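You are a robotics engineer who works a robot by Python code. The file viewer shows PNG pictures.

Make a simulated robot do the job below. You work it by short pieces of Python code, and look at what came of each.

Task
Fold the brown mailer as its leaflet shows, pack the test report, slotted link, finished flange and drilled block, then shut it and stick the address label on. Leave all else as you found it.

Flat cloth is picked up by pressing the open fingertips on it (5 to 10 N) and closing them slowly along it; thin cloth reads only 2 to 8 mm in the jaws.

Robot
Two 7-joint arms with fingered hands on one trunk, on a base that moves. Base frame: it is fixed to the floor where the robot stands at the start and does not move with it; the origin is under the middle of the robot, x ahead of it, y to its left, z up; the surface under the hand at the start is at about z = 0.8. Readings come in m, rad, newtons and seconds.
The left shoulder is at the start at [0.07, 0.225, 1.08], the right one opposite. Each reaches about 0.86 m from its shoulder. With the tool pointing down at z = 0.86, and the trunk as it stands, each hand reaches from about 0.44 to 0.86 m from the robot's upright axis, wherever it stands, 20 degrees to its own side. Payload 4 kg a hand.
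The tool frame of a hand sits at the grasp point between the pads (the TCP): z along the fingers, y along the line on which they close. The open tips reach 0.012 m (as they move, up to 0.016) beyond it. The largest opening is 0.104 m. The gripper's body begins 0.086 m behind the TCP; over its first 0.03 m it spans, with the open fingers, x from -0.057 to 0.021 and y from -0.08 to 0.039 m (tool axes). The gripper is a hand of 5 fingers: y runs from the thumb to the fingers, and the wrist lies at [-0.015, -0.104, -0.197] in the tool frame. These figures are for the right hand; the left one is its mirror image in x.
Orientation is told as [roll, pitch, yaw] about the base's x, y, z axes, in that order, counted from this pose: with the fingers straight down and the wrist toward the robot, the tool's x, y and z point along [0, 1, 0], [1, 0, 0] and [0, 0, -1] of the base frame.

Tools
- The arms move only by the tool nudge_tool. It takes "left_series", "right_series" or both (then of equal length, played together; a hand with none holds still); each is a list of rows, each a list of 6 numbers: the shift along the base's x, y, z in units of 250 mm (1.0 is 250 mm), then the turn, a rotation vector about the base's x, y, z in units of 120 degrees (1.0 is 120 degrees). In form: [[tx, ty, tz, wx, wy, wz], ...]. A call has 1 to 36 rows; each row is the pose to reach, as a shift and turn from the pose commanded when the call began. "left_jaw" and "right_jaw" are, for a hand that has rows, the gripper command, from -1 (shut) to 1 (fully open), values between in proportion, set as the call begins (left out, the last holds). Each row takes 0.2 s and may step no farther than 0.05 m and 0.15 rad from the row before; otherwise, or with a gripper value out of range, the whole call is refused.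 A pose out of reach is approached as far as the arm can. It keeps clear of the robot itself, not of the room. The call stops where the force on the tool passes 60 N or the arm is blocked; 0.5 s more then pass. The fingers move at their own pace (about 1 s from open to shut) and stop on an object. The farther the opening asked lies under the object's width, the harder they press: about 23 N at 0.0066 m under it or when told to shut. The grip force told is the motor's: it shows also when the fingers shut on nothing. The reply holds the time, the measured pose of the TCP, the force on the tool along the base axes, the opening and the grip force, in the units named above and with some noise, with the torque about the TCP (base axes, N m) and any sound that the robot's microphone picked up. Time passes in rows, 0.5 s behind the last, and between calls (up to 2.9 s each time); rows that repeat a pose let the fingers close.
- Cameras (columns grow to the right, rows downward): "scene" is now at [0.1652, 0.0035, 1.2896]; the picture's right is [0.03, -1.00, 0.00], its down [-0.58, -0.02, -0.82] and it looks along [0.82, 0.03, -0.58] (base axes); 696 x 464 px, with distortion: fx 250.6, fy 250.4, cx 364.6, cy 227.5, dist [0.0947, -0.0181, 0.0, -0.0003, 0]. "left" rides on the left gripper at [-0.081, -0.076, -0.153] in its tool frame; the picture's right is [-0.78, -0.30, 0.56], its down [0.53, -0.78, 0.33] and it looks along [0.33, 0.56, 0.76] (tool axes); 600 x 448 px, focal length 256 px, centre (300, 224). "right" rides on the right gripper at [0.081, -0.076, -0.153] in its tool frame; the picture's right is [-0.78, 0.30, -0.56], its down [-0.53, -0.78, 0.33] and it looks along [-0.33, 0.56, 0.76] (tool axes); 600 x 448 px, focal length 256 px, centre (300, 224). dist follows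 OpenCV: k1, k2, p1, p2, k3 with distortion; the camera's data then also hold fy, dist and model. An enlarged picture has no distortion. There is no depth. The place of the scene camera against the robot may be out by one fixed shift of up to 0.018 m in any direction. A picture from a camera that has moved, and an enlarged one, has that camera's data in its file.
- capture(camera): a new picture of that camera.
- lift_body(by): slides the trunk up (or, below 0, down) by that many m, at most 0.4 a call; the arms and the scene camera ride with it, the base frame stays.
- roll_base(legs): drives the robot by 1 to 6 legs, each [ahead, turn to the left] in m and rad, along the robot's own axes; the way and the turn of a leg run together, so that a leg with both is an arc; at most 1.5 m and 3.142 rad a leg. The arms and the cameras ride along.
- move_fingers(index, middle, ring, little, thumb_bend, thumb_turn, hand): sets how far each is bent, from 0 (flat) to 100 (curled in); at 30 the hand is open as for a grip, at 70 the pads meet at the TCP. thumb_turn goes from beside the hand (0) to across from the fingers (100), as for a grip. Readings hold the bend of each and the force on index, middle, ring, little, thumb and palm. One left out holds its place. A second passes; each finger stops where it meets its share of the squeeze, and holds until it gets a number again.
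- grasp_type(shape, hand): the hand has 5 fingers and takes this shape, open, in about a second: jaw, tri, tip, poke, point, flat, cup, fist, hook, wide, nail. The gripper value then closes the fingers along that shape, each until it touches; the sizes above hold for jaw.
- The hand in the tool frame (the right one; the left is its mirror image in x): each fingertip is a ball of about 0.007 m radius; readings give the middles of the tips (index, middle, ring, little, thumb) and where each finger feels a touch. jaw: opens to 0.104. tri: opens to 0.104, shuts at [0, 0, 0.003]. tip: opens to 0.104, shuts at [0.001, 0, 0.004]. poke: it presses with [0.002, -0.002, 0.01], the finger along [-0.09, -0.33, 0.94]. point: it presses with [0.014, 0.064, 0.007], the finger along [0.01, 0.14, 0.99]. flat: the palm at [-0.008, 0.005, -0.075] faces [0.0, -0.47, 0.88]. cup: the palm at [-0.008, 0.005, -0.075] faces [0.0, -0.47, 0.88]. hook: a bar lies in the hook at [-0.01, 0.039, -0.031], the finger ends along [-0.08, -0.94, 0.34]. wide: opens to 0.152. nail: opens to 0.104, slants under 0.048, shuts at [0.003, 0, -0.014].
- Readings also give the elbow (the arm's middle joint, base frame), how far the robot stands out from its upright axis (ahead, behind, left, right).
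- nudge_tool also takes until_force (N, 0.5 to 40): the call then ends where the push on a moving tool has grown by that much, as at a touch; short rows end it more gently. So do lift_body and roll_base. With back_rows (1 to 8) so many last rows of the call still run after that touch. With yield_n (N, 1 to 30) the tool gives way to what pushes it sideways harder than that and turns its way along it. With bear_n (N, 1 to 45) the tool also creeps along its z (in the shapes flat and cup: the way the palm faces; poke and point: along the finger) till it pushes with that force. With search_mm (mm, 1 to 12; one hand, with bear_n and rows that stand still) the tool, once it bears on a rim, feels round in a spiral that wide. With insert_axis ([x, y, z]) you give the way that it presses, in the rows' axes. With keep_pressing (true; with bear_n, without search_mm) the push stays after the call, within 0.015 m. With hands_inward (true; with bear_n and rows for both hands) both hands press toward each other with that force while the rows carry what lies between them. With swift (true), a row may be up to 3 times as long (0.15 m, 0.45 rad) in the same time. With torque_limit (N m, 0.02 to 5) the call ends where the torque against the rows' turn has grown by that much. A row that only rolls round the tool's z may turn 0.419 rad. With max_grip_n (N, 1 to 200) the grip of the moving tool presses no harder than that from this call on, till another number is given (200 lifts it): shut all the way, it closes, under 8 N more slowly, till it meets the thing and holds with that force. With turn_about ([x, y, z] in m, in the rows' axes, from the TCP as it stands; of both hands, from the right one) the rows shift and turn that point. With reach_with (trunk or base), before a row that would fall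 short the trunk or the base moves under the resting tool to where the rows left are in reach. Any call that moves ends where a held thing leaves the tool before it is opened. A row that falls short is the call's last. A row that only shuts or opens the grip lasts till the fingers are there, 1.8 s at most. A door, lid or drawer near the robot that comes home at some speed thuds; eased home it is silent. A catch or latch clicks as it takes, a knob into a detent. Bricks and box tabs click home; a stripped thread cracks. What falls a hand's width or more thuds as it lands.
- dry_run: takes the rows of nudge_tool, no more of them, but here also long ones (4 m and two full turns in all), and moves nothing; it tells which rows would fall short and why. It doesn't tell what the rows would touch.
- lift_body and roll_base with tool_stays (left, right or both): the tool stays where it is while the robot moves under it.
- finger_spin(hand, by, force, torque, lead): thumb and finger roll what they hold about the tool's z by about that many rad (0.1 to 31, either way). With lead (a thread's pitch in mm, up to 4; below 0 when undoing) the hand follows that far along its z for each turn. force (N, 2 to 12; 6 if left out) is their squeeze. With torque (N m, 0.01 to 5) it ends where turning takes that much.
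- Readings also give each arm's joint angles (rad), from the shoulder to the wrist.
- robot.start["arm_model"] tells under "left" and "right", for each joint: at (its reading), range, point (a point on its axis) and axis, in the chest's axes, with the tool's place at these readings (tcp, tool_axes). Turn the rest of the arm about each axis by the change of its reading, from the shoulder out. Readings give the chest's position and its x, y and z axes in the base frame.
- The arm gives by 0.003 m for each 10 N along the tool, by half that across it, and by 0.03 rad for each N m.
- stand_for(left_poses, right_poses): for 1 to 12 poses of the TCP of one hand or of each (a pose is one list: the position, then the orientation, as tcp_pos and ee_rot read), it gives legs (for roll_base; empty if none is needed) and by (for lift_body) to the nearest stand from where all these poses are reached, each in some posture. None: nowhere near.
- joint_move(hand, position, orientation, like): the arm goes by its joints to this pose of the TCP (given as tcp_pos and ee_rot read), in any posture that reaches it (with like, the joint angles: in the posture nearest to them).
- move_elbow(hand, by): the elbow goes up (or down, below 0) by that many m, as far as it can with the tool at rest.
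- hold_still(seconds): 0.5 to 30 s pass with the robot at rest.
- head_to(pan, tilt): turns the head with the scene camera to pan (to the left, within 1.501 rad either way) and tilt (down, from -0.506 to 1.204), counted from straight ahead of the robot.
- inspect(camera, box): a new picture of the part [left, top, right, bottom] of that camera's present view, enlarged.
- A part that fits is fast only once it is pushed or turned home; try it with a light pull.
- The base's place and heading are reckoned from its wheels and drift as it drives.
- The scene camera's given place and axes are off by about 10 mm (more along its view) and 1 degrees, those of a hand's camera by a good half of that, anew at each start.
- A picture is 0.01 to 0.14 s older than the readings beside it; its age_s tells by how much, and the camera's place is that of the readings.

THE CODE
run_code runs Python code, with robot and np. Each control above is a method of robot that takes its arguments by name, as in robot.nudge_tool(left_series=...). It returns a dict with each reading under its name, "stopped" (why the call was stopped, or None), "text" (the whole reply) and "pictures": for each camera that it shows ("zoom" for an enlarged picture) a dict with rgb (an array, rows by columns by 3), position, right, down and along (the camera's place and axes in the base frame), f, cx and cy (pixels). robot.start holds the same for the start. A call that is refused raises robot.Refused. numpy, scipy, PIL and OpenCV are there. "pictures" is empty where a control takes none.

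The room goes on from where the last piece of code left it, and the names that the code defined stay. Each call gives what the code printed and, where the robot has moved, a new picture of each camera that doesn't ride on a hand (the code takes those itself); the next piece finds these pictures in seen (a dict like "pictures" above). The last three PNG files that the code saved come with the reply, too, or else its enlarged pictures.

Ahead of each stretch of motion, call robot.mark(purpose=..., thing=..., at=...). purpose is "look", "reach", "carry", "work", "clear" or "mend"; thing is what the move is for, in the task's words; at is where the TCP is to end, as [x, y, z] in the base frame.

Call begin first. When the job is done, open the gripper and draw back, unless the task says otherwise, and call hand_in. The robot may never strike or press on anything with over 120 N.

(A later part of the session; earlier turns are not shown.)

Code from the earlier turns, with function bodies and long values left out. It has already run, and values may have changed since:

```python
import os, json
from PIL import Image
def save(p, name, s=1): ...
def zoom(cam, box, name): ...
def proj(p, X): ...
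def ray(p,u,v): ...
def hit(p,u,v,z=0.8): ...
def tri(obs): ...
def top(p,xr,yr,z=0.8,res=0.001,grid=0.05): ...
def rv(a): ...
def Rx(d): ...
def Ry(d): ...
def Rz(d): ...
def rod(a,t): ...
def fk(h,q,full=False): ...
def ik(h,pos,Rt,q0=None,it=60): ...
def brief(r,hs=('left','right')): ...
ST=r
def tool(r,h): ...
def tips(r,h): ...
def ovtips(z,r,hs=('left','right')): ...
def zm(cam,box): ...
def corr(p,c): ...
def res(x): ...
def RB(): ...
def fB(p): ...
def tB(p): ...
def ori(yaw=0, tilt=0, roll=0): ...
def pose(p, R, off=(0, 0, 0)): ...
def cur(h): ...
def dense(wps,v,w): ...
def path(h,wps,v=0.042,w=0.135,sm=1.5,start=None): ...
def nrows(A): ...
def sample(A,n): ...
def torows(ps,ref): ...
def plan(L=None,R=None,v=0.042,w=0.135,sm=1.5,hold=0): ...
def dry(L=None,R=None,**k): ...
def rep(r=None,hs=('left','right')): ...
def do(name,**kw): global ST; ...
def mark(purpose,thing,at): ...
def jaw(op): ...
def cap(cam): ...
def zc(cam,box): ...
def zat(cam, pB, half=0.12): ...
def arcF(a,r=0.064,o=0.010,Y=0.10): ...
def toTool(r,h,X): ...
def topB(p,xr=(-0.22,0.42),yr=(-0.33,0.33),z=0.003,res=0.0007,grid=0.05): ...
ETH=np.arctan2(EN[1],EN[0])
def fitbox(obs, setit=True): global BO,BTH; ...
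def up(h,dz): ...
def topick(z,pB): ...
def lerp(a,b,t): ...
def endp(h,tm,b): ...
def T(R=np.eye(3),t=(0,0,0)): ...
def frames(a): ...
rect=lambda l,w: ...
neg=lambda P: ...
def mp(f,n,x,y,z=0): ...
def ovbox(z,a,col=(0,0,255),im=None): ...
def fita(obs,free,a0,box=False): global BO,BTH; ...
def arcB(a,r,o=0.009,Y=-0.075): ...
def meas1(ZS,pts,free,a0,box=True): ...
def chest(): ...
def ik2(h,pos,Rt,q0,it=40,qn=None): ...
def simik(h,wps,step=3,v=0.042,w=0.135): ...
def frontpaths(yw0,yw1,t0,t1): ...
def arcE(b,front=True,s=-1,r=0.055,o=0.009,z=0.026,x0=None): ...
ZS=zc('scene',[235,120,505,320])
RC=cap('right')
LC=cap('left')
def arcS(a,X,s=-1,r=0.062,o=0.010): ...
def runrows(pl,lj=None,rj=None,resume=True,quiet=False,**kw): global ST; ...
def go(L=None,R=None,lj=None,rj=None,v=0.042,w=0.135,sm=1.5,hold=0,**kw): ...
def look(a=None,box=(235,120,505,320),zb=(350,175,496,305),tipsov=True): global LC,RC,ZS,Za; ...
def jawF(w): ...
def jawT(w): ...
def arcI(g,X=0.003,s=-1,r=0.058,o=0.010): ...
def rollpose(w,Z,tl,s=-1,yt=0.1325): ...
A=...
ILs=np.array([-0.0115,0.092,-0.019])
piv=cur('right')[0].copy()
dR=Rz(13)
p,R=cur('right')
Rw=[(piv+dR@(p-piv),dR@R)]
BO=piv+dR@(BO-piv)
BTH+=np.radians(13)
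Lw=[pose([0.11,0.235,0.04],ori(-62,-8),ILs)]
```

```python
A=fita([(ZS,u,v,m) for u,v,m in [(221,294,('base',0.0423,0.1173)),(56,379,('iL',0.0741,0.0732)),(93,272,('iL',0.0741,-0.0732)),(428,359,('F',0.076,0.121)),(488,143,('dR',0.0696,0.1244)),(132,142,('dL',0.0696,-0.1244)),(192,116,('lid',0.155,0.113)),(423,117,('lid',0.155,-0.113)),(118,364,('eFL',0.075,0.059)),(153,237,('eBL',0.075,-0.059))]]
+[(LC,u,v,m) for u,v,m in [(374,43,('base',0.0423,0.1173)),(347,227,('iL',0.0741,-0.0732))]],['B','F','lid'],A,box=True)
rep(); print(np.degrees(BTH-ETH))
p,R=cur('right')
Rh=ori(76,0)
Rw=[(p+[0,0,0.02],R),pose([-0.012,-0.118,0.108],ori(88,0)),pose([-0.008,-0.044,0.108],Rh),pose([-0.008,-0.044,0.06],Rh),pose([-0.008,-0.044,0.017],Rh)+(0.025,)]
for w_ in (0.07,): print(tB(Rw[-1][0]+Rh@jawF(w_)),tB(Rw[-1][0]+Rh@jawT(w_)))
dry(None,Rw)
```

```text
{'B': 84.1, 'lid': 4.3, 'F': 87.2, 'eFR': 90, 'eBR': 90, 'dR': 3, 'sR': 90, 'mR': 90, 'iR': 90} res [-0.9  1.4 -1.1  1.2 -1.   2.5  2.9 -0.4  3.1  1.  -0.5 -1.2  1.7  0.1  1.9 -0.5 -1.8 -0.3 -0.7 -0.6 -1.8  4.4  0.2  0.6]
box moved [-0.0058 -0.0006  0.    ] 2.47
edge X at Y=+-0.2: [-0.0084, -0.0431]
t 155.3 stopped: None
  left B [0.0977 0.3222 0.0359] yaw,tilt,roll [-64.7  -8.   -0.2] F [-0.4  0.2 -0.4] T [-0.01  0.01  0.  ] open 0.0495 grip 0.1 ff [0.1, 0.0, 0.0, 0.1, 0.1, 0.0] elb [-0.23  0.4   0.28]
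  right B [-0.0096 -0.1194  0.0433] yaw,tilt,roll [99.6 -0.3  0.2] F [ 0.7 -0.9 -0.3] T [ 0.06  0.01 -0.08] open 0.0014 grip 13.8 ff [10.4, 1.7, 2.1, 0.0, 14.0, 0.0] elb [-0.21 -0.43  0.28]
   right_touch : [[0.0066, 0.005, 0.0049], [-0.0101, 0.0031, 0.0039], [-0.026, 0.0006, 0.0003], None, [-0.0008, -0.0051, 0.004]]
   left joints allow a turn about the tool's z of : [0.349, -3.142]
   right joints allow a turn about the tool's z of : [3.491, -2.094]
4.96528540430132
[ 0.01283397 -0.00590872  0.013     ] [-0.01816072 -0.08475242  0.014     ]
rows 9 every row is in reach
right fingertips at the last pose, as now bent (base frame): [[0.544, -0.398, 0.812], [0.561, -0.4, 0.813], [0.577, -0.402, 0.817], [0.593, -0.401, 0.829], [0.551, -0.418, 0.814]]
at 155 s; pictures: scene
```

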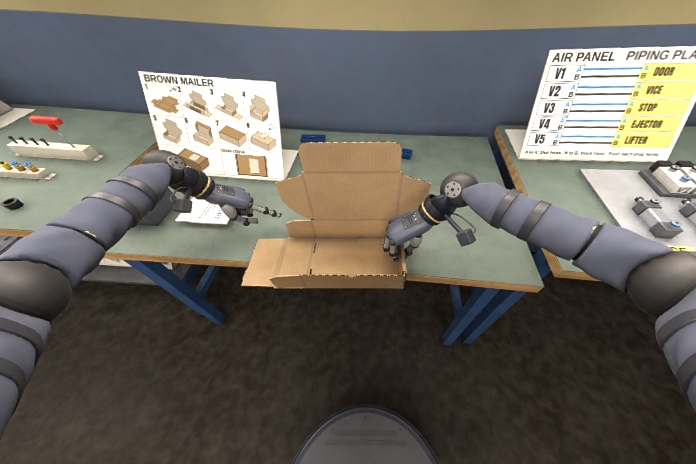

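```python
Rh=ori(78,0)
Rw=[(p+[0,0,0.012],R,0.008),pose([-0.008,-0.119,0.112],ori(90,0)),pose([0.004,-0.044,0.112],Rh),pose([0.004,-0.044,0.05],Rh),pose([0.004,-0.044,0.018],Rh)+(0.025,)]
mark('reach','brown mailer',Rw[-1][0])
go(None,Rw,rj=jaw(0.074),max_grip_n=200,sm=1.0)
do('nudge_tool',right_series=[[0]*6]*4,bear_n=24,keep_pressing=True); rep(); print(tB(tips(ST,'right')).round(4))
look(A,zb=(245,150,470,300))
```

```text
t 157.7 stopped: None
  right B [ 0.0045 -0.0417  0.0162] yaw,tilt,roll [78.2 -0.1  0.1] F [ 0.6 -0.6 -0.2] T [0.02 0.04 0.02] open 0.0741 grip 0.1 ff [0.0, 0.0, 0.0, 0.0, 0.0, 0.1] elb [-0.19 -0.39  0.26]
   right joints allow a turn about the tool's z of : [3.491, -1.745]
t 159.0 stopped: None
  left B [0.094  0.3214 0.0371] yaw,tilt,roll [-64.7  -7.8  -0.1] F [0.3 1.2 0.3] T [ 0.02  0.   -0.02] open 0.0495 grip 0.0 ff [0.1, 0.0, 0.0, 0.0, 0.0, 0.0] elb [-0.23  0.4   0.28]
  right B [ 0.0062 -0.0396  0.0137] yaw,tilt,roll [78.1  0.5 -0.6] F [-2.  -1.6 22.4] T [-0.2   0.04  0.05] open 0.0718 grip 0.1 ff [1.4, 9.4, 0.0, 0.0, 12.1, 0.1] elb [-0.19 -0.39  0.26]
   left_mean force : [-0.17, -0.14, 0.02]
   right_mean force : [-0.68, -0.76, 14.42]
   right_still pressing with : 24
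   right_touch : [[0.0096, 0.0486, 0.0105], [-0.0081, 0.0426, 0.0114], None, None, [0.0039, -0.0524, 0.0099]]
   right joints allow a turn about the tool's z of : [2.443, -1.571]
[[ 0.0089  0.0053  0.0099]
 [ 0.0257 -0.0004  0.0108]
 [ 0.0417 -0.0016  0.014 ]
 [ 0.0569 -0.0038  0.0282]
 [-0.0034 -0.0858  0.0116]]
at 159 s; pictures: scene, a.png, b.png, c.png
```

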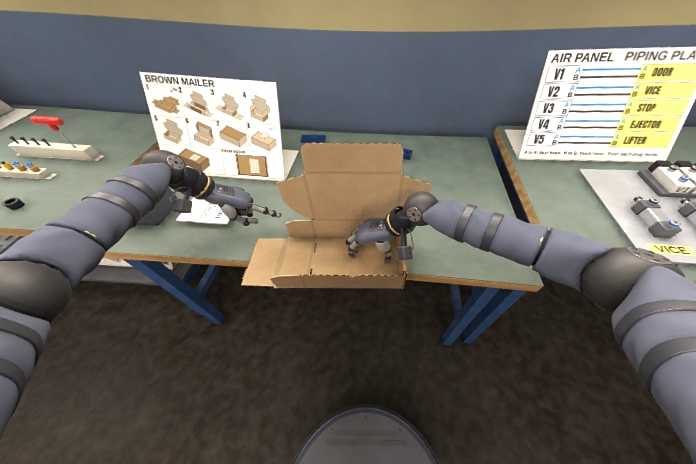

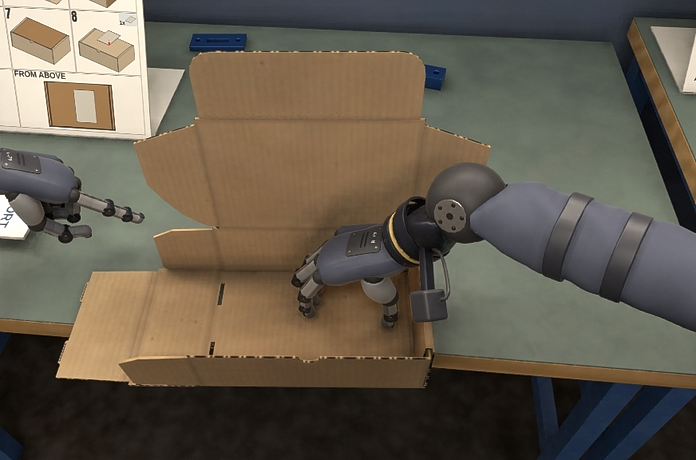

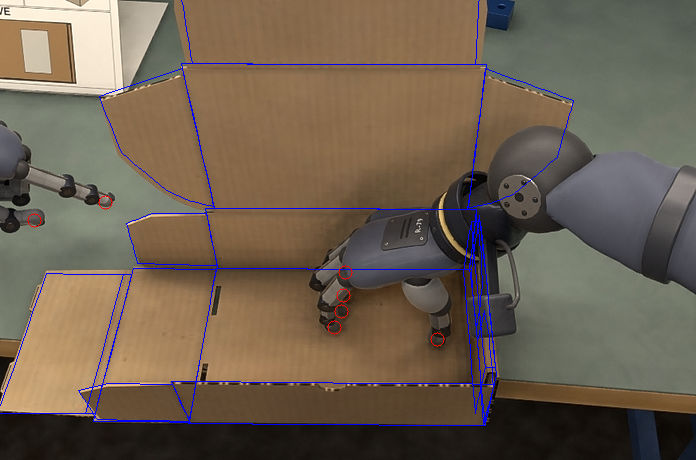

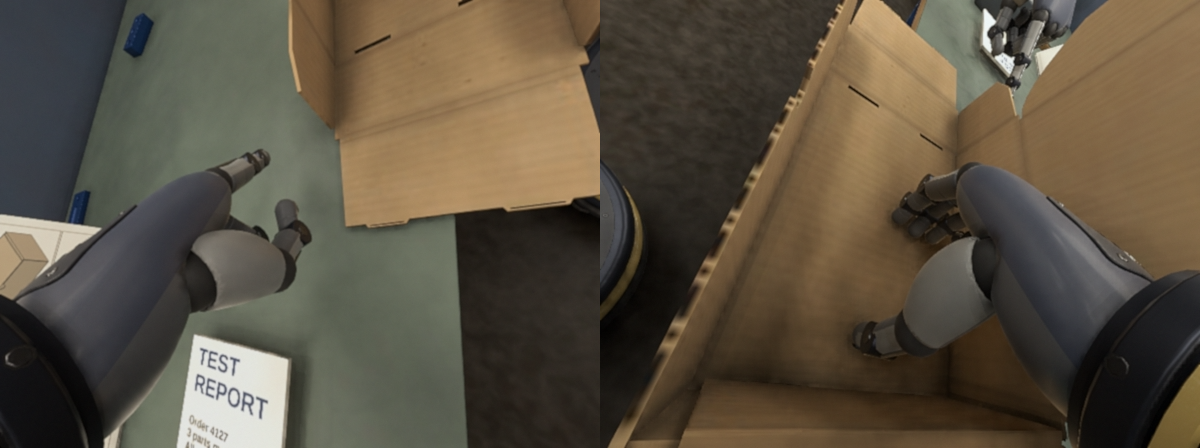

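```python
print(ST['left_fingertips'][0])
Lw=[pose([0.106,0.18,0.028],ori(-64,-9),ILs)+(0.025,)]+[pose(arcE(b,False,1,z=0.026,x0=0.083,o=o),ori(yw,-9),ILs) for b,yw,o in [(0,-64,0.015),(25,-63,0.011),(50,-62,0.009),(75,-61,0.009),(100,-60,0.009),(120,-60,0.009),(139,-60,0.009)]]
Lw2=[pose([0.02,0.135,0.028],ori(-64,-9),ILs),pose([-0.01,0.215,0.032],ori(-72,-8),ILs),pose([-0.105,0.228,0.032],ori(-76,-8),ILs),pose([-0.104,0.18,0.026],ori(-78,-8),ILs)]
Lw3=[pose(arcE(b,True,1,z=0.025),ori(yw,-8),ILs) for b,yw in [(0,-78),(25,-78),(50,-80),(75,-82),(100,-84),(120,-86),(138,-86)]]
dry(Lw+Lw2+Lw3,None)
mark('work','brown mailer',Lw[-1][0])
go(Lw,None,v=0.014,sm=1.0); print(tB(tips(ST,'left'))[0].round(4)); Z1=zc('scene',[280,190,420,300]); save(Z1,'d.png')
mark('reach','brown mailer',Lw2[-1][0])
go(Lw2,None,v=0.03,sm=1.0); print(tB(tips(ST,'left'))[0].round(4))
look({**A,'eBL':95},zb=(245,150,470,300))
```

```text
[-0.0111, 0.0957, -0.0219]
rows 19 every row is in reach
left fingertips at the last pose, as now bent (base frame): [[0.49, -0.296, 0.826], [0.475, -0.199, 0.875], [0.489, -0.191, 0.88], [0.5, -0.187, 0.884], [0.46, -0.24, 0.84]]
t 162.5 stopped: None
  left B [0.0031 0.1739 0.0189] yaw,tilt,roll [-59.6  -9.    0.4] F [-1.1  2.3 -0.4] T [-0.01  0.02  0.01] open 0.0447 grip 1.0 ff [2.5, 0.0, 0.0, 0.1, 0.1, 0.0] elb [-0.27  0.42  0.26]
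   left_touch : [[-0.0116, 0.0977, -0.0158], None, None, None, None]
   right_still pressing with : 24
   right_touch : [[0.0093, 0.0484, 0.0105], [-0.0084, 0.0424, 0.0118], None, None, [0.005, -0.0534, 0.0105]]
   left joints allow a turn about the tool's z of : [2.443, -3.142]
[0.0365 0.087  0.0224]
t 165.8 stopped: None
  left B [-0.1095  0.2692  0.0209] yaw,tilt,roll [-77.9  -8.   -0.3] F [0.5 0.6 0.4] T [-0.02  0.01 -0.01] open 0.0474 grip 0.0 ff [0.1, 0.1, 0.0, 0.0, 0.1, 0.0] elb [-0.37  0.5   0.31]
   right_still pressing with : 24
   right_touch : [[0.0097, 0.048, 0.0108], [-0.008, 0.0421, 0.0105], None, None, [0.0033, -0.0531, 0.0098]]
   left joints allow a turn about the tool's z of : [2.618, -2.269]
[-0.1005  0.1741  0.028 ]
at 166 s; pictures: scene, a.png, b.png, c.png
```

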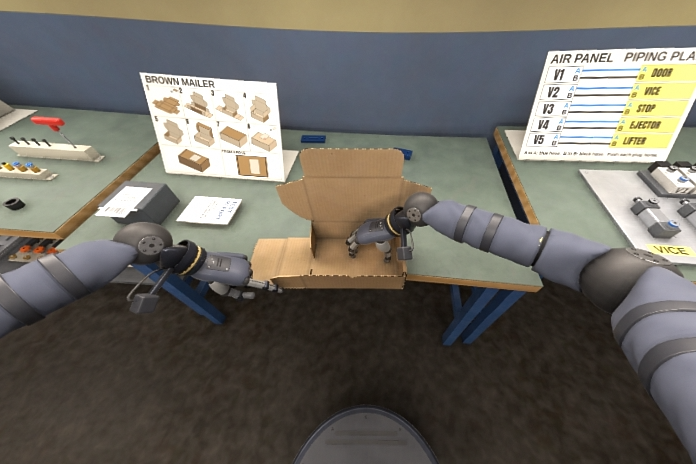

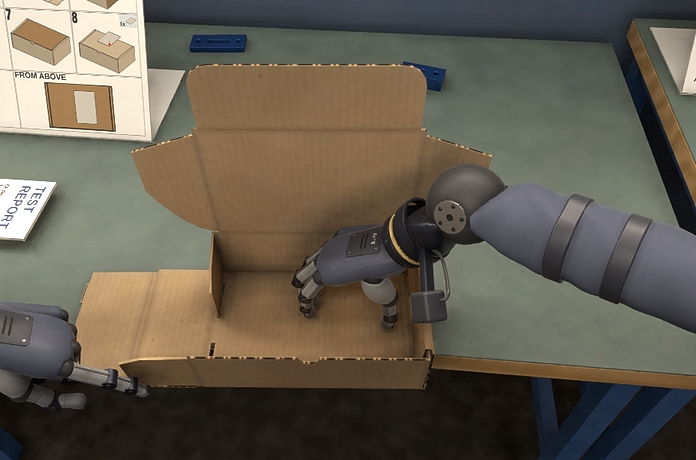

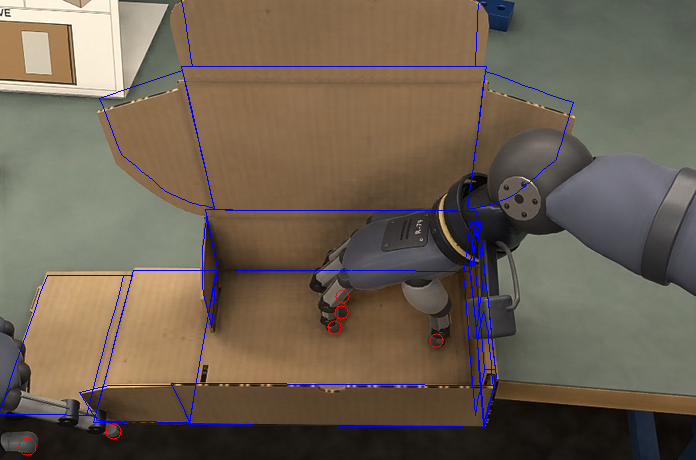

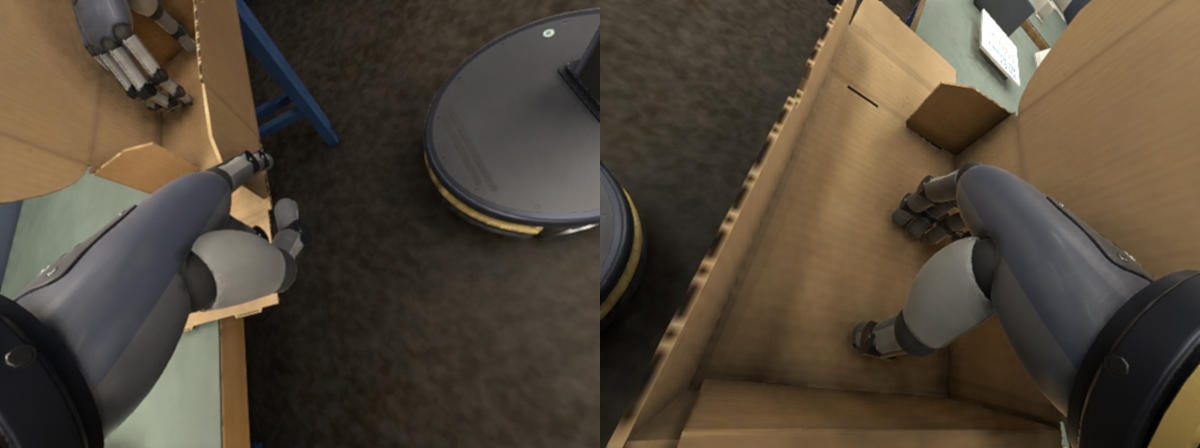

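```python
A={**A,'B':88,'eBL':97}
Lw4=[pose([-0.03,0.135,0.028],ori(-82,-7),ILs),pose([-0.06,0.175,0.035],ori(-62,0),ILs),pose([-0.118,0.185,0.028],ori(-38,8),ILs),pose([-0.108,0.185,-0.026],ori(-24,14),ILs),pose([-0.058,0.185,-0.024],ori(-22,14),ILs)+(0.025,)]
Lw5=[pose(arcS(a,X,1,o=o),ori(-yw,tl),ILs) for a,X,o,yw,tl in [(0,-0.058,0.012,22,14),(20,-0.058,0.008,24,14),(40,-0.055,0.007,28,12),(60,-0.048,0.007,34,9),(75,-0.043,0.007,40,7),(88,-0.04,0.008,45,5)]]
simik('left',Lw3+Lw4+Lw5); dry(Lw3+Lw4+Lw5,None)
mark('work','brown mailer',Lw3[-1][0])
go(Lw3,None,v=0.014,sm=1.0); print(tB(tips(ST,'left'))[0].round(4))
mark('reach','brown mailer',Lw4[-1][0])
go(Lw4,None,v=0.035,sm=1.0); print(tB(tips(ST,'left'))[0].round(4))
look({**A,'eFL':95},zb=(245,170,420,310))
```

```text
0 [ 0.6   1.13 -0.89  1.78  1.58 -1.1  -0.95] 0.0 elb [-0.37  0.49  0.28] wr [-0.1   0.35  0.23]
3 [ 0.62  0.72 -0.67  1.55  1.34 -1.42 -1.02] 0.0001 elb [-0.3  0.4  0.2] wr [-0.02  0.28  0.23]
6 [ 0.39  0.85 -0.47  1.69  1.37 -1.32 -0.93] 0.0001 elb [-0.36  0.44  0.2 ] wr [-0.07  0.33  0.22]
9 [-0.18  0.93 -0.08  2.    1.27 -1.   -0.64] 0.0001 elb [-0.48  0.46  0.2 ] wr [-0.19  0.36  0.2 ]
12 [-0.6   0.87 -0.03  2.15  0.81 -0.55 -0.17] 0.0 elb [-0.57  0.45  0.21] wr [-0.29  0.32  0.14]
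15 [-0.4   0.85 -0.27  2.04  0.38 -0.47  0.3 ] 0.0002 elb [-0.53  0.44  0.19] wr [-0.27  0.3   0.11]
18 [-0.12  1.02 -0.3   2.14  0.91 -0.75 -0.03] 0.0 elb [-0.47  0.47  0.22] wr [-0.21  0.31  0.2 ]
20 [ 0.03  0.92 -0.29  2.08  1.07 -0.98 -0.26] 0.0002 elb [-0.44  0.45  0.2 ] wr [-0.17  0.3   0.22]
rows 21 every row is in reach
left fingertips at the last pose, as now bent (base frame): [[0.471, -0.246, 0.865], [0.39, -0.179, 0.893], [0.395, -0.164, 0.898], [0.4, -0.153, 0.902], [0.412, -0.223, 0.866]]
t 168.7 stopped: None
  left B [-0.0348  0.1815  0.0201] yaw,tilt,roll [-85.9  -7.9   0.3] F [1.2 0.2 0.5] T [0.02 0.01 0.09] open 0.0474 grip 0.3 ff [1.3, 0.1, 0.0, 0.0, 0.0, 0.0] elb [-0.28  0.43  0.26]
   left_touch : [[-0.0139, 0.0999, -0.0183], None, None, None, None]
   right_still pressing with : 24
   right_touch : [[0.0113, 0.0481, 0.011], [-0.0078, 0.0421, 0.0112], None, None, [0.0043, -0.0532, 0.0106]]
   left joints allow a turn about the tool's z of : [2.443, -2.443]
[-0.0377  0.0869  0.0272]
t 172.1 stopped: None
  left B [-0.1308  0.2271 -0.0659] yaw,tilt,roll [-22.3  14.   -0.1] F [-1.3 -0.4  0.5] T [ 0.05 -0.02 -0.02] open 0.0472 grip 0.4 ff [0.9, 0.0, 0.0, 0.1, 0.1, 0.0] elb [-0.48  0.47  0.23]
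   left_touch : [[-0.0077, 0.0711, -0.0528], None, None, None, None]
   right_still pressing with : 24
   right_touch : [[0.0094, 0.0486, 0.0109], [-0.0078, 0.0418, 0.0111], None, None, [0.0039, -0.0512, 0.0096]]
   left joints allow a turn about the tool's z of : [0.349, -2.269]
[-0.0567  0.1853 -0.0249]
at 172 s; pictures: scene, a.png, b.png, c.png
```

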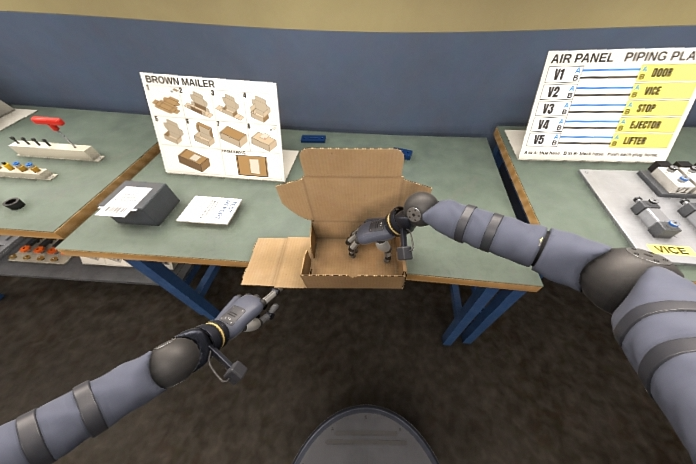

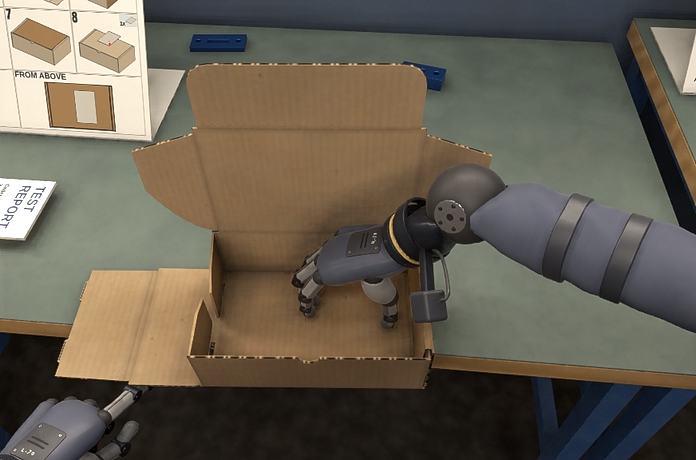

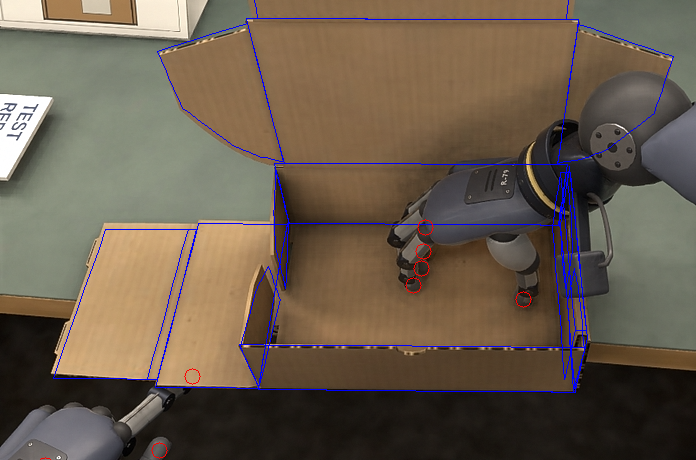

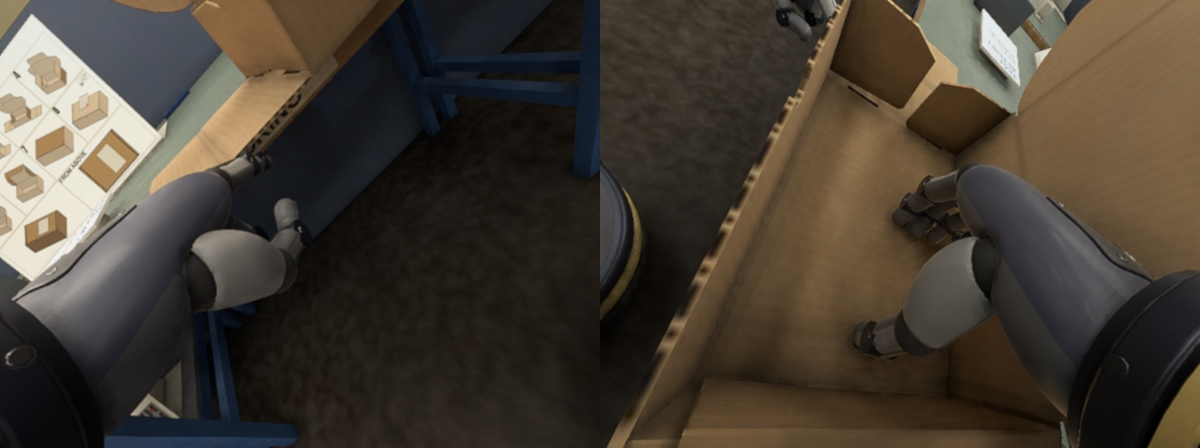

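```python
A={**A,'eFL':95,'F':87}
def mx(v): return np.array(v)*[-1,1,1]
Lj=ori(-86,38)
Lw6=[pose(arcS(70,-0.043,1,o=0.01),ori(-45,8),ILs),pose(arcS(50,-0.043,1,o=0.014,r=0.068),ori(-50,12),ILs),pose([-0.03,0.235,0.06],ori(-65,22),ILs),pose([0.003,0.275,0.105],Lj,mx(jawF(0.104)))]
dry(Lw5+Lw6,None)
mark('work','brown mailer',Lw5[-1][0])
go(Lw5,None,v=0.013,w=0.07,sm=1.0); print(tB(tips(ST,'left'))[0].round(4)); save(cap('right'),'d.png')
mark('reach','brown mailer',Lw6[-1][0])
go(Lw6,None,v=0.03)
do('grasp_type',shape='jaw',hand='left'); print(tB(tips(ST,'left')).round(3)); rep(hs=['right'])
look({**A,'sL':54},zb=(245,170,420,310))
Image.fromarray(np.hstack([np.array(Image.open('d.png')),RC['rgb']])).save('c.png')
```

```text
rows 13 every row is in reach
left fingertips at the last pose, as now bent (base frame): [[0.455, -0.117, 0.943], [0.438, -0.015, 0.913], [0.451, -0.004, 0.915], [0.462, 0.002, 0.918], [0.429, -0.07, 0.912]]
t 174.8 stopped: None
  left B [-0.0955  0.2063  0.0375] yaw,tilt,roll [-44.6   4.9  -0.1] F [-0.4  1.3 -0.8] T [0.01 0.02 0.09] open 0.0481 grip 0.7 ff [1.8, 0.0, 0.1, 0.0, 0.1, 0.1] elb [-0.39  0.5   0.3 ]
   left_touch : [[-0.0173, 0.1011, -0.0205], None, None, None, None]
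   right_still pressing with : 24
   right_touch : [[0.0097, 0.0475, 0.0112], [-0.0078, 0.042, 0.0109], None, None, [0.0039, -0.0523, 0.0104]]
   left joints allow a turn about the tool's z of : [3.316, -1.745]
[-0.039   0.1325  0.0662]
t 177.3 stopped: None
  left B [-0.0114  0.322   0.0727] yaw,tilt,roll [-86.2  38.2   0.3] F [-1.2  0.4  0.3] T [ 0.01 -0.01  0.  ] open 0.0497 grip 0.0 ff [0.1, 0.0, 0.0, 0.0, 0.0, 0.1] elb [-0.29  0.43  0.24]
   right_still pressing with : 24
   right_touch : [[0.0107, 0.0484, 0.0111], [-0.0075, 0.0424, 0.0113], None, None, [0.0043, -0.0515, 0.0099]]
   left joints allow a turn about the tool's z of : [0.349, -1.396]
[[-0.014  0.275  0.106]
 [ 0.003  0.277  0.104]
 [ 0.019  0.284  0.102]
 [ 0.035  0.297  0.113]
 [-0.016  0.363  0.037]]
t 178.2 stopped: None
  right B [ 0.0067 -0.0394  0.0138] yaw,tilt,roll [78.   0.5 -0.5] F [-0.5 -0.8 23.4] T [-0.13  0.05 -0.01] open 0.0724 grip 0.2 ff [3.5, 7.8, 0.0, 0.0, 11.8, 0.0] elb [-0.19 -0.39  0.26]
   right_still pressing with : 24
   right_touch : [[0.0106, 0.0484, 0.0103], [-0.0078, 0.0422, 0.0112], None, None, [0.004, -0.052, 0.0101]]
at 178 s; pictures: scene, a.png, b.png, c.png
```

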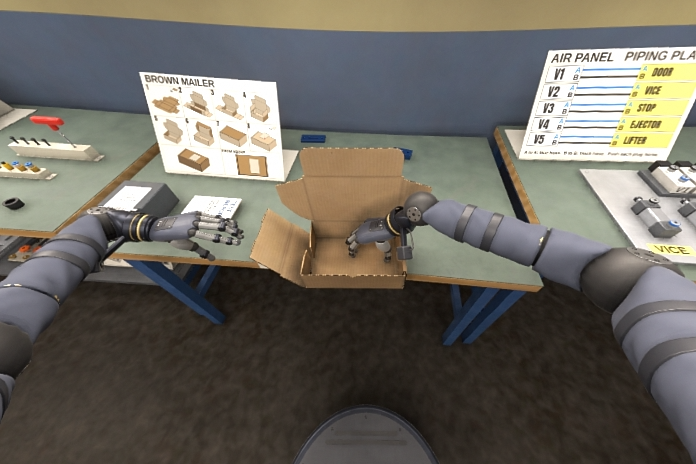

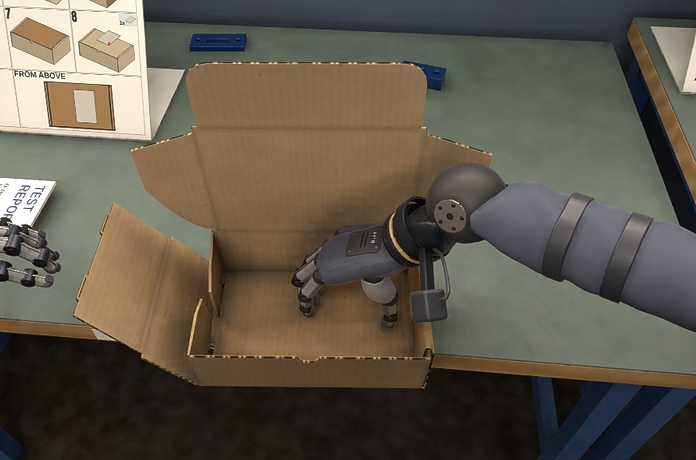

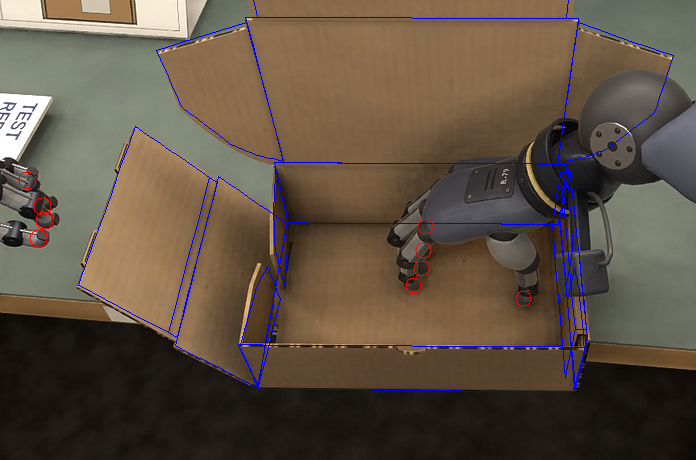

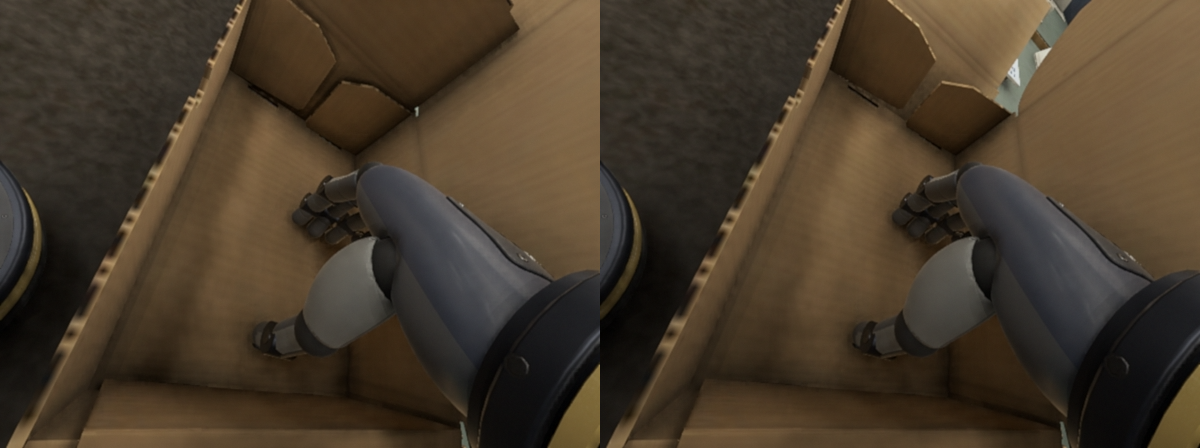

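```python
w=0.064
Lw=[pose(arcS(a,0.003,1,r=0.14,o=o),ori(-87,tl),mx(jawF(w))) for a,o,tl in [(50,0.02,42),(60,0.011,44),(75,0.011,45),(90,0.010,45)]]
Lw=[Lw[0]+(0.025,)]+Lw[1:]
Lw+=[pose(arcI(g,s=1),ori(-88,tl),mx(jawF(w))) for g,tl in [(20,45),(40,41),(60,35),(75,29),(92,20)]]
Lw2=[rollpose(0.052,0.078,12,1),rollpose(0.052,0.060,5,1),rollpose(0.052,0.044,0,1)]
dry(Lw+Lw2,None)
mark('work','brown mailer',rollpose(0.006,0.028,0,1)[0])
go(Lw,None,lj=jaw(w),v=0.014,w=0.07,sm=1.0); print(tB(tips(ST,'left')).round(4)[[1,4]])
go(Lw2,None,lj=jaw(0.052),v=0.013,w=0.07,sm=1.0); print(tB(tips(ST,'left')).round(4)[[1,4]]); rep(hs=['right'])
look({**A,'sL':90,'mL':67,'iL':67},zb=(245,170,420,310))
```

```text
rows 14 every row is in reach
left fingertips at the last pose, as now bent (base frame): [[0.52, -0.325, 0.842], [0.536, -0.322, 0.842], [0.551, -0.313, 0.844], [0.566, -0.307, 0.862], [0.493, -0.215, 0.844]]
t 182.6 stopped: None
  left B [-0.0099  0.1019  0.0814] yaw,tilt,roll [-88.1  20.1   0.3] F [-0.6  0.4  1.4] T [-0.08  0.    0.03] open 0.0648 grip 0.0 ff [0.1, 1.8, 0.1, 0.0, 0.0, 0.0] elb [-0.27  0.41  0.24]
   left_touch : [None, [0.0089, 0.0394, 0.0124], None, None, None]
   right_still pressing with : 24
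   right_touch : [[0.0106, 0.0479, 0.0113], [-0.0082, 0.0428, 0.0107], None, None, [0.0042, -0.0537, 0.0098]]
   left joints allow a turn about the tool's z of : [2.094, -0.698]
[[ 0.0019  0.0643  0.0913]
 [-0.0111  0.1387  0.0649]]
t 184.5 stopped: None
  left B [-0.0064  0.098   0.0496] yaw,tilt,roll [-90.2   0.1   0.1] F [-1.1  0.4  3.1] T [-0.   -0.04  0.01] open 0.0479 grip 1.1 ff [0.2, 0.0, 1.7, 0.1, 2.0, 0.0] elb [-0.24  0.4   0.27]
   left_touch : [[-0.0059, 0.0262, 0.0093], None, [0.0306, 0.0251, 0.0074], None, [0.0003, -0.0259, 0.0031]]
   right_still pressing with : 24
   right_touch : [[0.0097, 0.0483, 0.0109], [-0.0081, 0.042, 0.0111], None, None, [0.0033, -0.0529, 0.0102]]
   left joints allow a turn about the tool's z of : [2.269, -2.443]
[[ 0.0044  0.0661  0.046 ]
 [-0.0061  0.1293  0.0464]]
t 184.5 stopped: None
  right B [ 0.0066 -0.0394  0.0138] yaw,tilt,roll [78.   0.5 -0.6] F [-0.9 -0.6 23.3] T [-0.11  0.03 -0.03] open 0.0724 grip 0.1 ff [3.5, 7.7, 0.0, 0.0, 11.4, 0.1] elb [-0.19 -0.39  0.26]
   left_touch : [[-0.0059, 0.0262, 0.0093], None, [0.0306, 0.0251, 0.0074], None, [0.0003, -0.0259, 0.0031]]
   right_still pressing with : 24
   right_touch : [[0.0097, 0.0483, 0.0109], [-0.0081, 0.042, 0.0111], None, None, [0.0033, -0.0529, 0.0102]]
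   left joints allow a turn about the tool's z of : [2.269, -2.443]
at 184 s; pictures: scene, a.png, b.png, c.png
```

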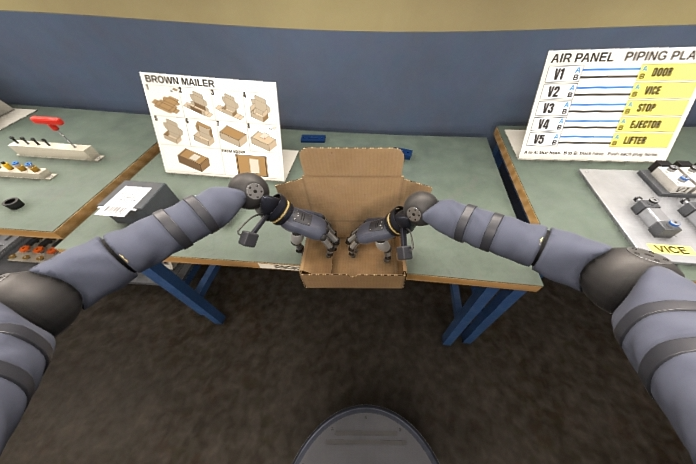

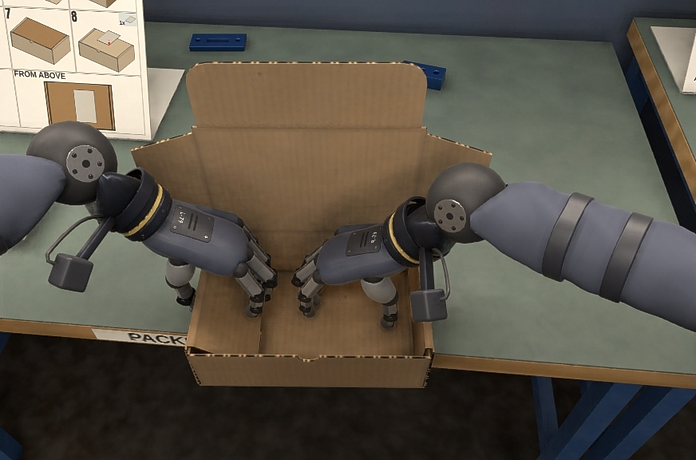

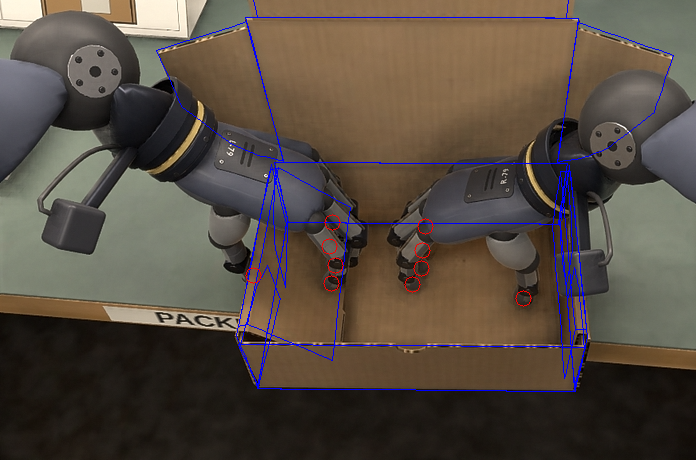

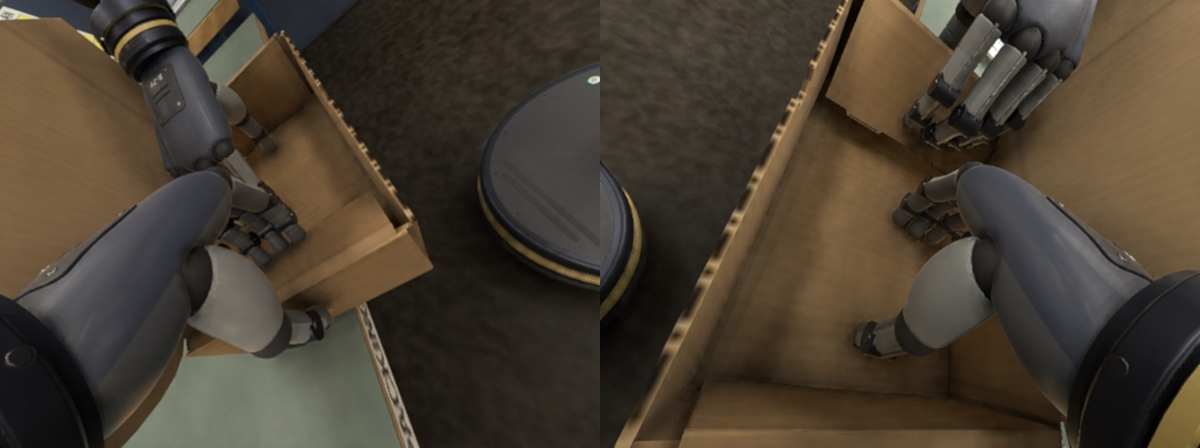

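```python
R=ori(-90,0)
go([pose([-0.007,0.107,0.037],R),pose([-0.007,0.1135,0.031],R)],None,lj=-1,max_grip_n=7,v=0.007,sm=0.5,hold=1); print(tB(tips(ST,'left')).round(4)[[0,1,4]])
go([pose([-0.007,0.1165,0.030],ori(-90,3)),pose([-0.007,0.1195,0.030],ori(-90,9))],None,lj=-1,max_grip_n=200,v=0.003,w=0.04,sm=0.5,hold=1,resume=False); print(tB(tips(ST,'left')).round(4)[[0,1,4]])
save(zc('right',[200,20,400,180]),'a.png')
```

```text
t 186.2 stopped: None
  left B [-0.0075  0.112   0.0307] yaw,tilt,roll [-89.9   0.1  -0.2] F [0.1 1.1 2.3] T [-0.02  0.02  0.  ] open 0.0306 grip 7.3 ff [2.3, 0.1, 0.1, 0.0, 2.7, 0.0] elb [-0.24  0.4   0.26]
   left_touch : [[-0.0059, 0.0148, 0.0045], None, None, None, [-0.0003, -0.0122, 0.0018]]
   right_still pressing with : 24
   right_touch : [[0.0099, 0.0492, 0.0105], [-0.0079, 0.0424, 0.0116], None, None, [0.0041, -0.052, 0.0091]]
   left joints allow a turn about the tool's z of : [2.269, -3.491]
[[-0.0135  0.0923  0.0278]
 [ 0.0037  0.0896  0.0273]
 [-0.0076  0.1314  0.0286]]
t 187.9 stopped: None
  left B [-0.0069  0.1211  0.0283] yaw,tilt,roll [-90.1   8.5  -0.3] F [1.2 1.2 2.5] T [ 0.08 -0.01  0.  ] open 0.0178 grip 23.3 ff [9.3, 2.8, 0.6, 0.8, 15.1, 0.0] elb [-0.26  0.41  0.25]
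   left_touch : [[-0.0059, 0.0072, 0.0023], [0.0113, 0.0082, 0.0015], [0.0274, 0.0082, -0.0017], [0.0428, 0.01, -0.013], [-0.0011, -0.0035, 0.0007]]
   right_still pressing with : 24
   right_touch : [[0.0101, 0.0482, 0.0114], [-0.0081, 0.0418, 0.0111], None, None, [0.0039, -0.0529, 0.0102]]
   left joints allow a turn about the tool's z of : [2.094, -3.665]
[[-0.0131  0.109   0.0283]
 [ 0.0038  0.1076  0.0282]
 [-0.0082  0.1289  0.0265]]
at 188 s; pictures: scene, a.png
```

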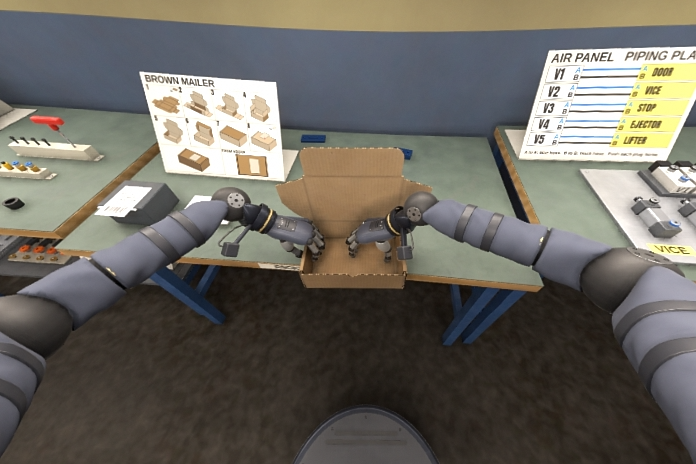

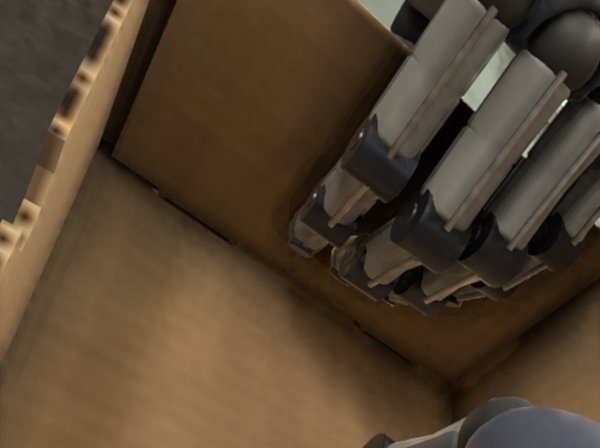

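```python
p,_=cur('left')
go([(p+[0,0,-0.001],ori(-90,-2))],None,v=0.003,w=0.06,sm=0.5,resume=False)
p,_=cur('left')
mark('clear','brown mailer',p+[0,0,0.01])
go([(p+[0,0,0.01],ori(-90,1))],None,lj=jaw(0.045),v=0.004,sm=0.5,resume=False)
save(zc('right',[200,20,400,180]),'a.png')
save(zc('scene',[285,215,425,300]),'b.png')
save(zc('left',[250,30,450,300]),'c.png')
```

```text
t 189.2 stopped: None
  left B [-0.0079  0.1209  0.0294] yaw,tilt,roll [-89.9  -1.7   0.2] F [ 1.5 -0.   5.3] T [ 0.01 -0.    0.07] open 0.0091 grip 23.2 ff [12.8, 4.3, 0.1, 0.0, 17.9, 0.1] elb [-0.24  0.4   0.26]
   left_touch : [[-0.007, 0.0054, 0.0033], [0.0112, 0.0058, 0.0029], None, None, [-0.0002, -0.0023, 0.0021]]
   right_still pressing with : 24
   right_touch : [[0.01, 0.049, 0.0099], [-0.0075, 0.0419, 0.0101], None, None, [0.0035, -0.052, 0.0102]]
   left joints allow a turn about the tool's z of : [2.269, -3.491]
t 190.4 stopped: None
  left B [-0.0066  0.1214  0.0367] yaw,tilt,roll [-89.9   0.7   0.1] F [ 0.3  0.7 -0.8] T [-0.01 -0.01 -0.02] open 0.0409 grip 0.2 ff [0.0, 0.0, 0.0, 0.1, 0.0, 0.0] elb [-0.24  0.4   0.26]
   right_still pressing with : 24
   right_touch : [[0.0103, 0.0492, 0.0101], [-0.0081, 0.0417, 0.0115], None, None, [0.0036, -0.0513, 0.0097]]
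   left joints allow a turn about the tool's z of : [2.269, -3.491]
   heard : click, click
at 190 s; pictures: scene, a.png, b.png, c.png
```

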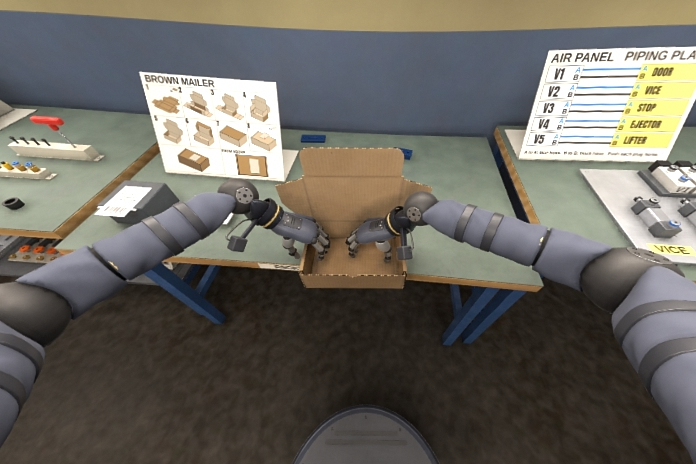

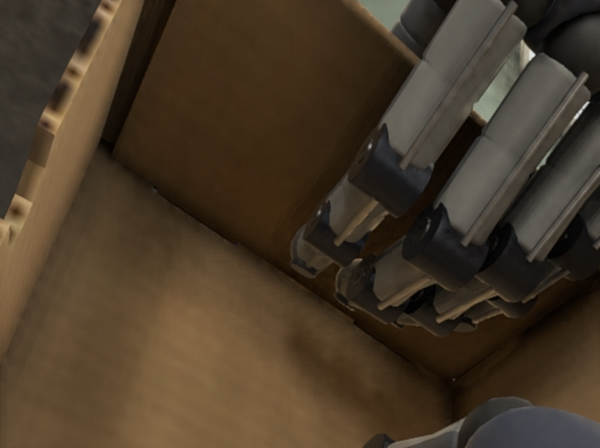

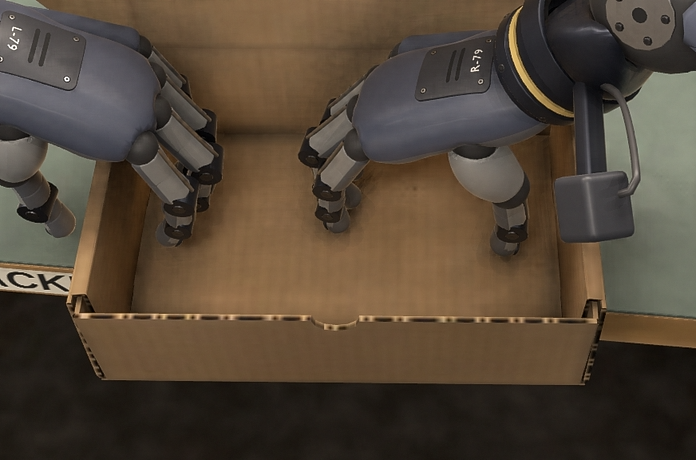

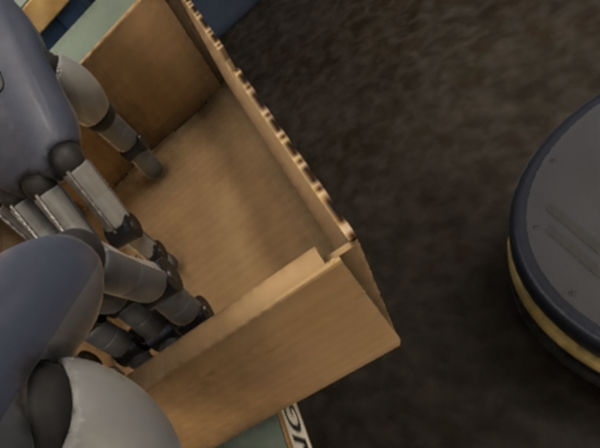

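```python
save(zat('left',[0,-0.115,0.02],0.11),'a.png')
save(zc('right',[30,330,400,448]),'b.png')
save(zc('scene',[365,220,425,300]),'c.png')
print(os.listdir('pics')[:5], open('now.json').read()[:300])
```

```text
['011_zoom.png', '106_zoom.png', '001_scene.png', '272_zoom.png', '298_zoom.json'] {"scene": "pics/346_scene"}
at 190 s; pictures: a.png, b.png, c.png
```

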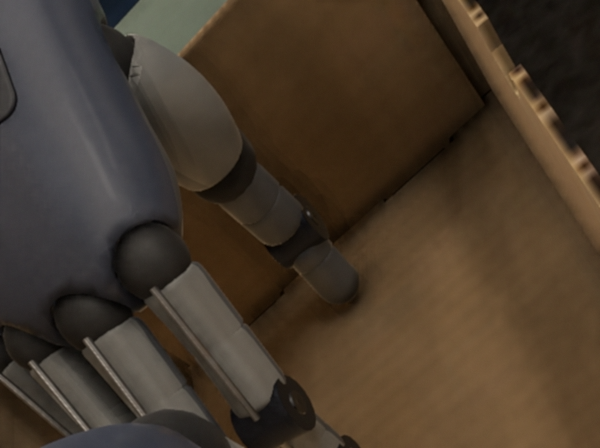

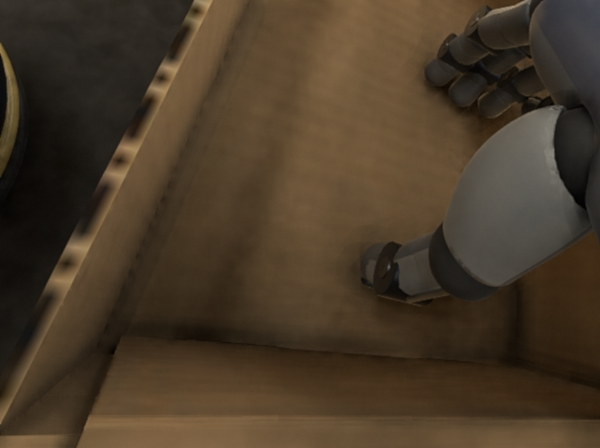

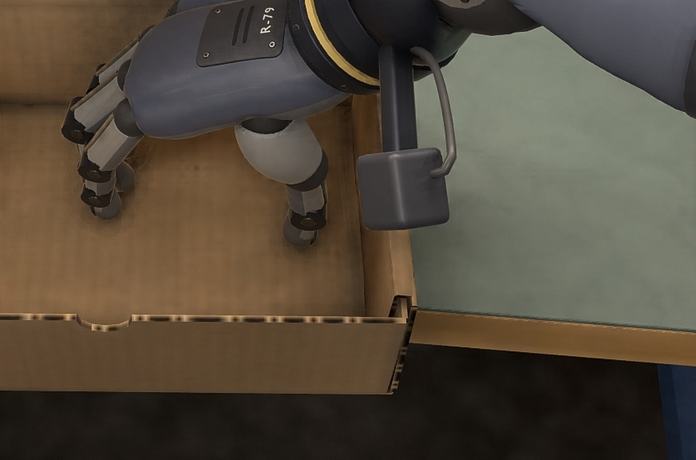

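```python
def do(name,**kw):
    global ST
    ST=getattr(robot,name)(**kw)
    if 'heard' in ST: print('HEARD',ST['heard'])
    if ST['stopped']: print('STOPPED',ST['stopped'])
    return ST
Zp=zc('scene',[290,120,426,175]); save(Zp,'a.png')
Zq=zc('scene',[80,160,300,280]); save(Zq,'b.png')
Zt=zc('scene',[40,225,560,310]); save(Zt,'c.png')
```

```text
at 190 s; pictures: a.png, b.png, c.png
```

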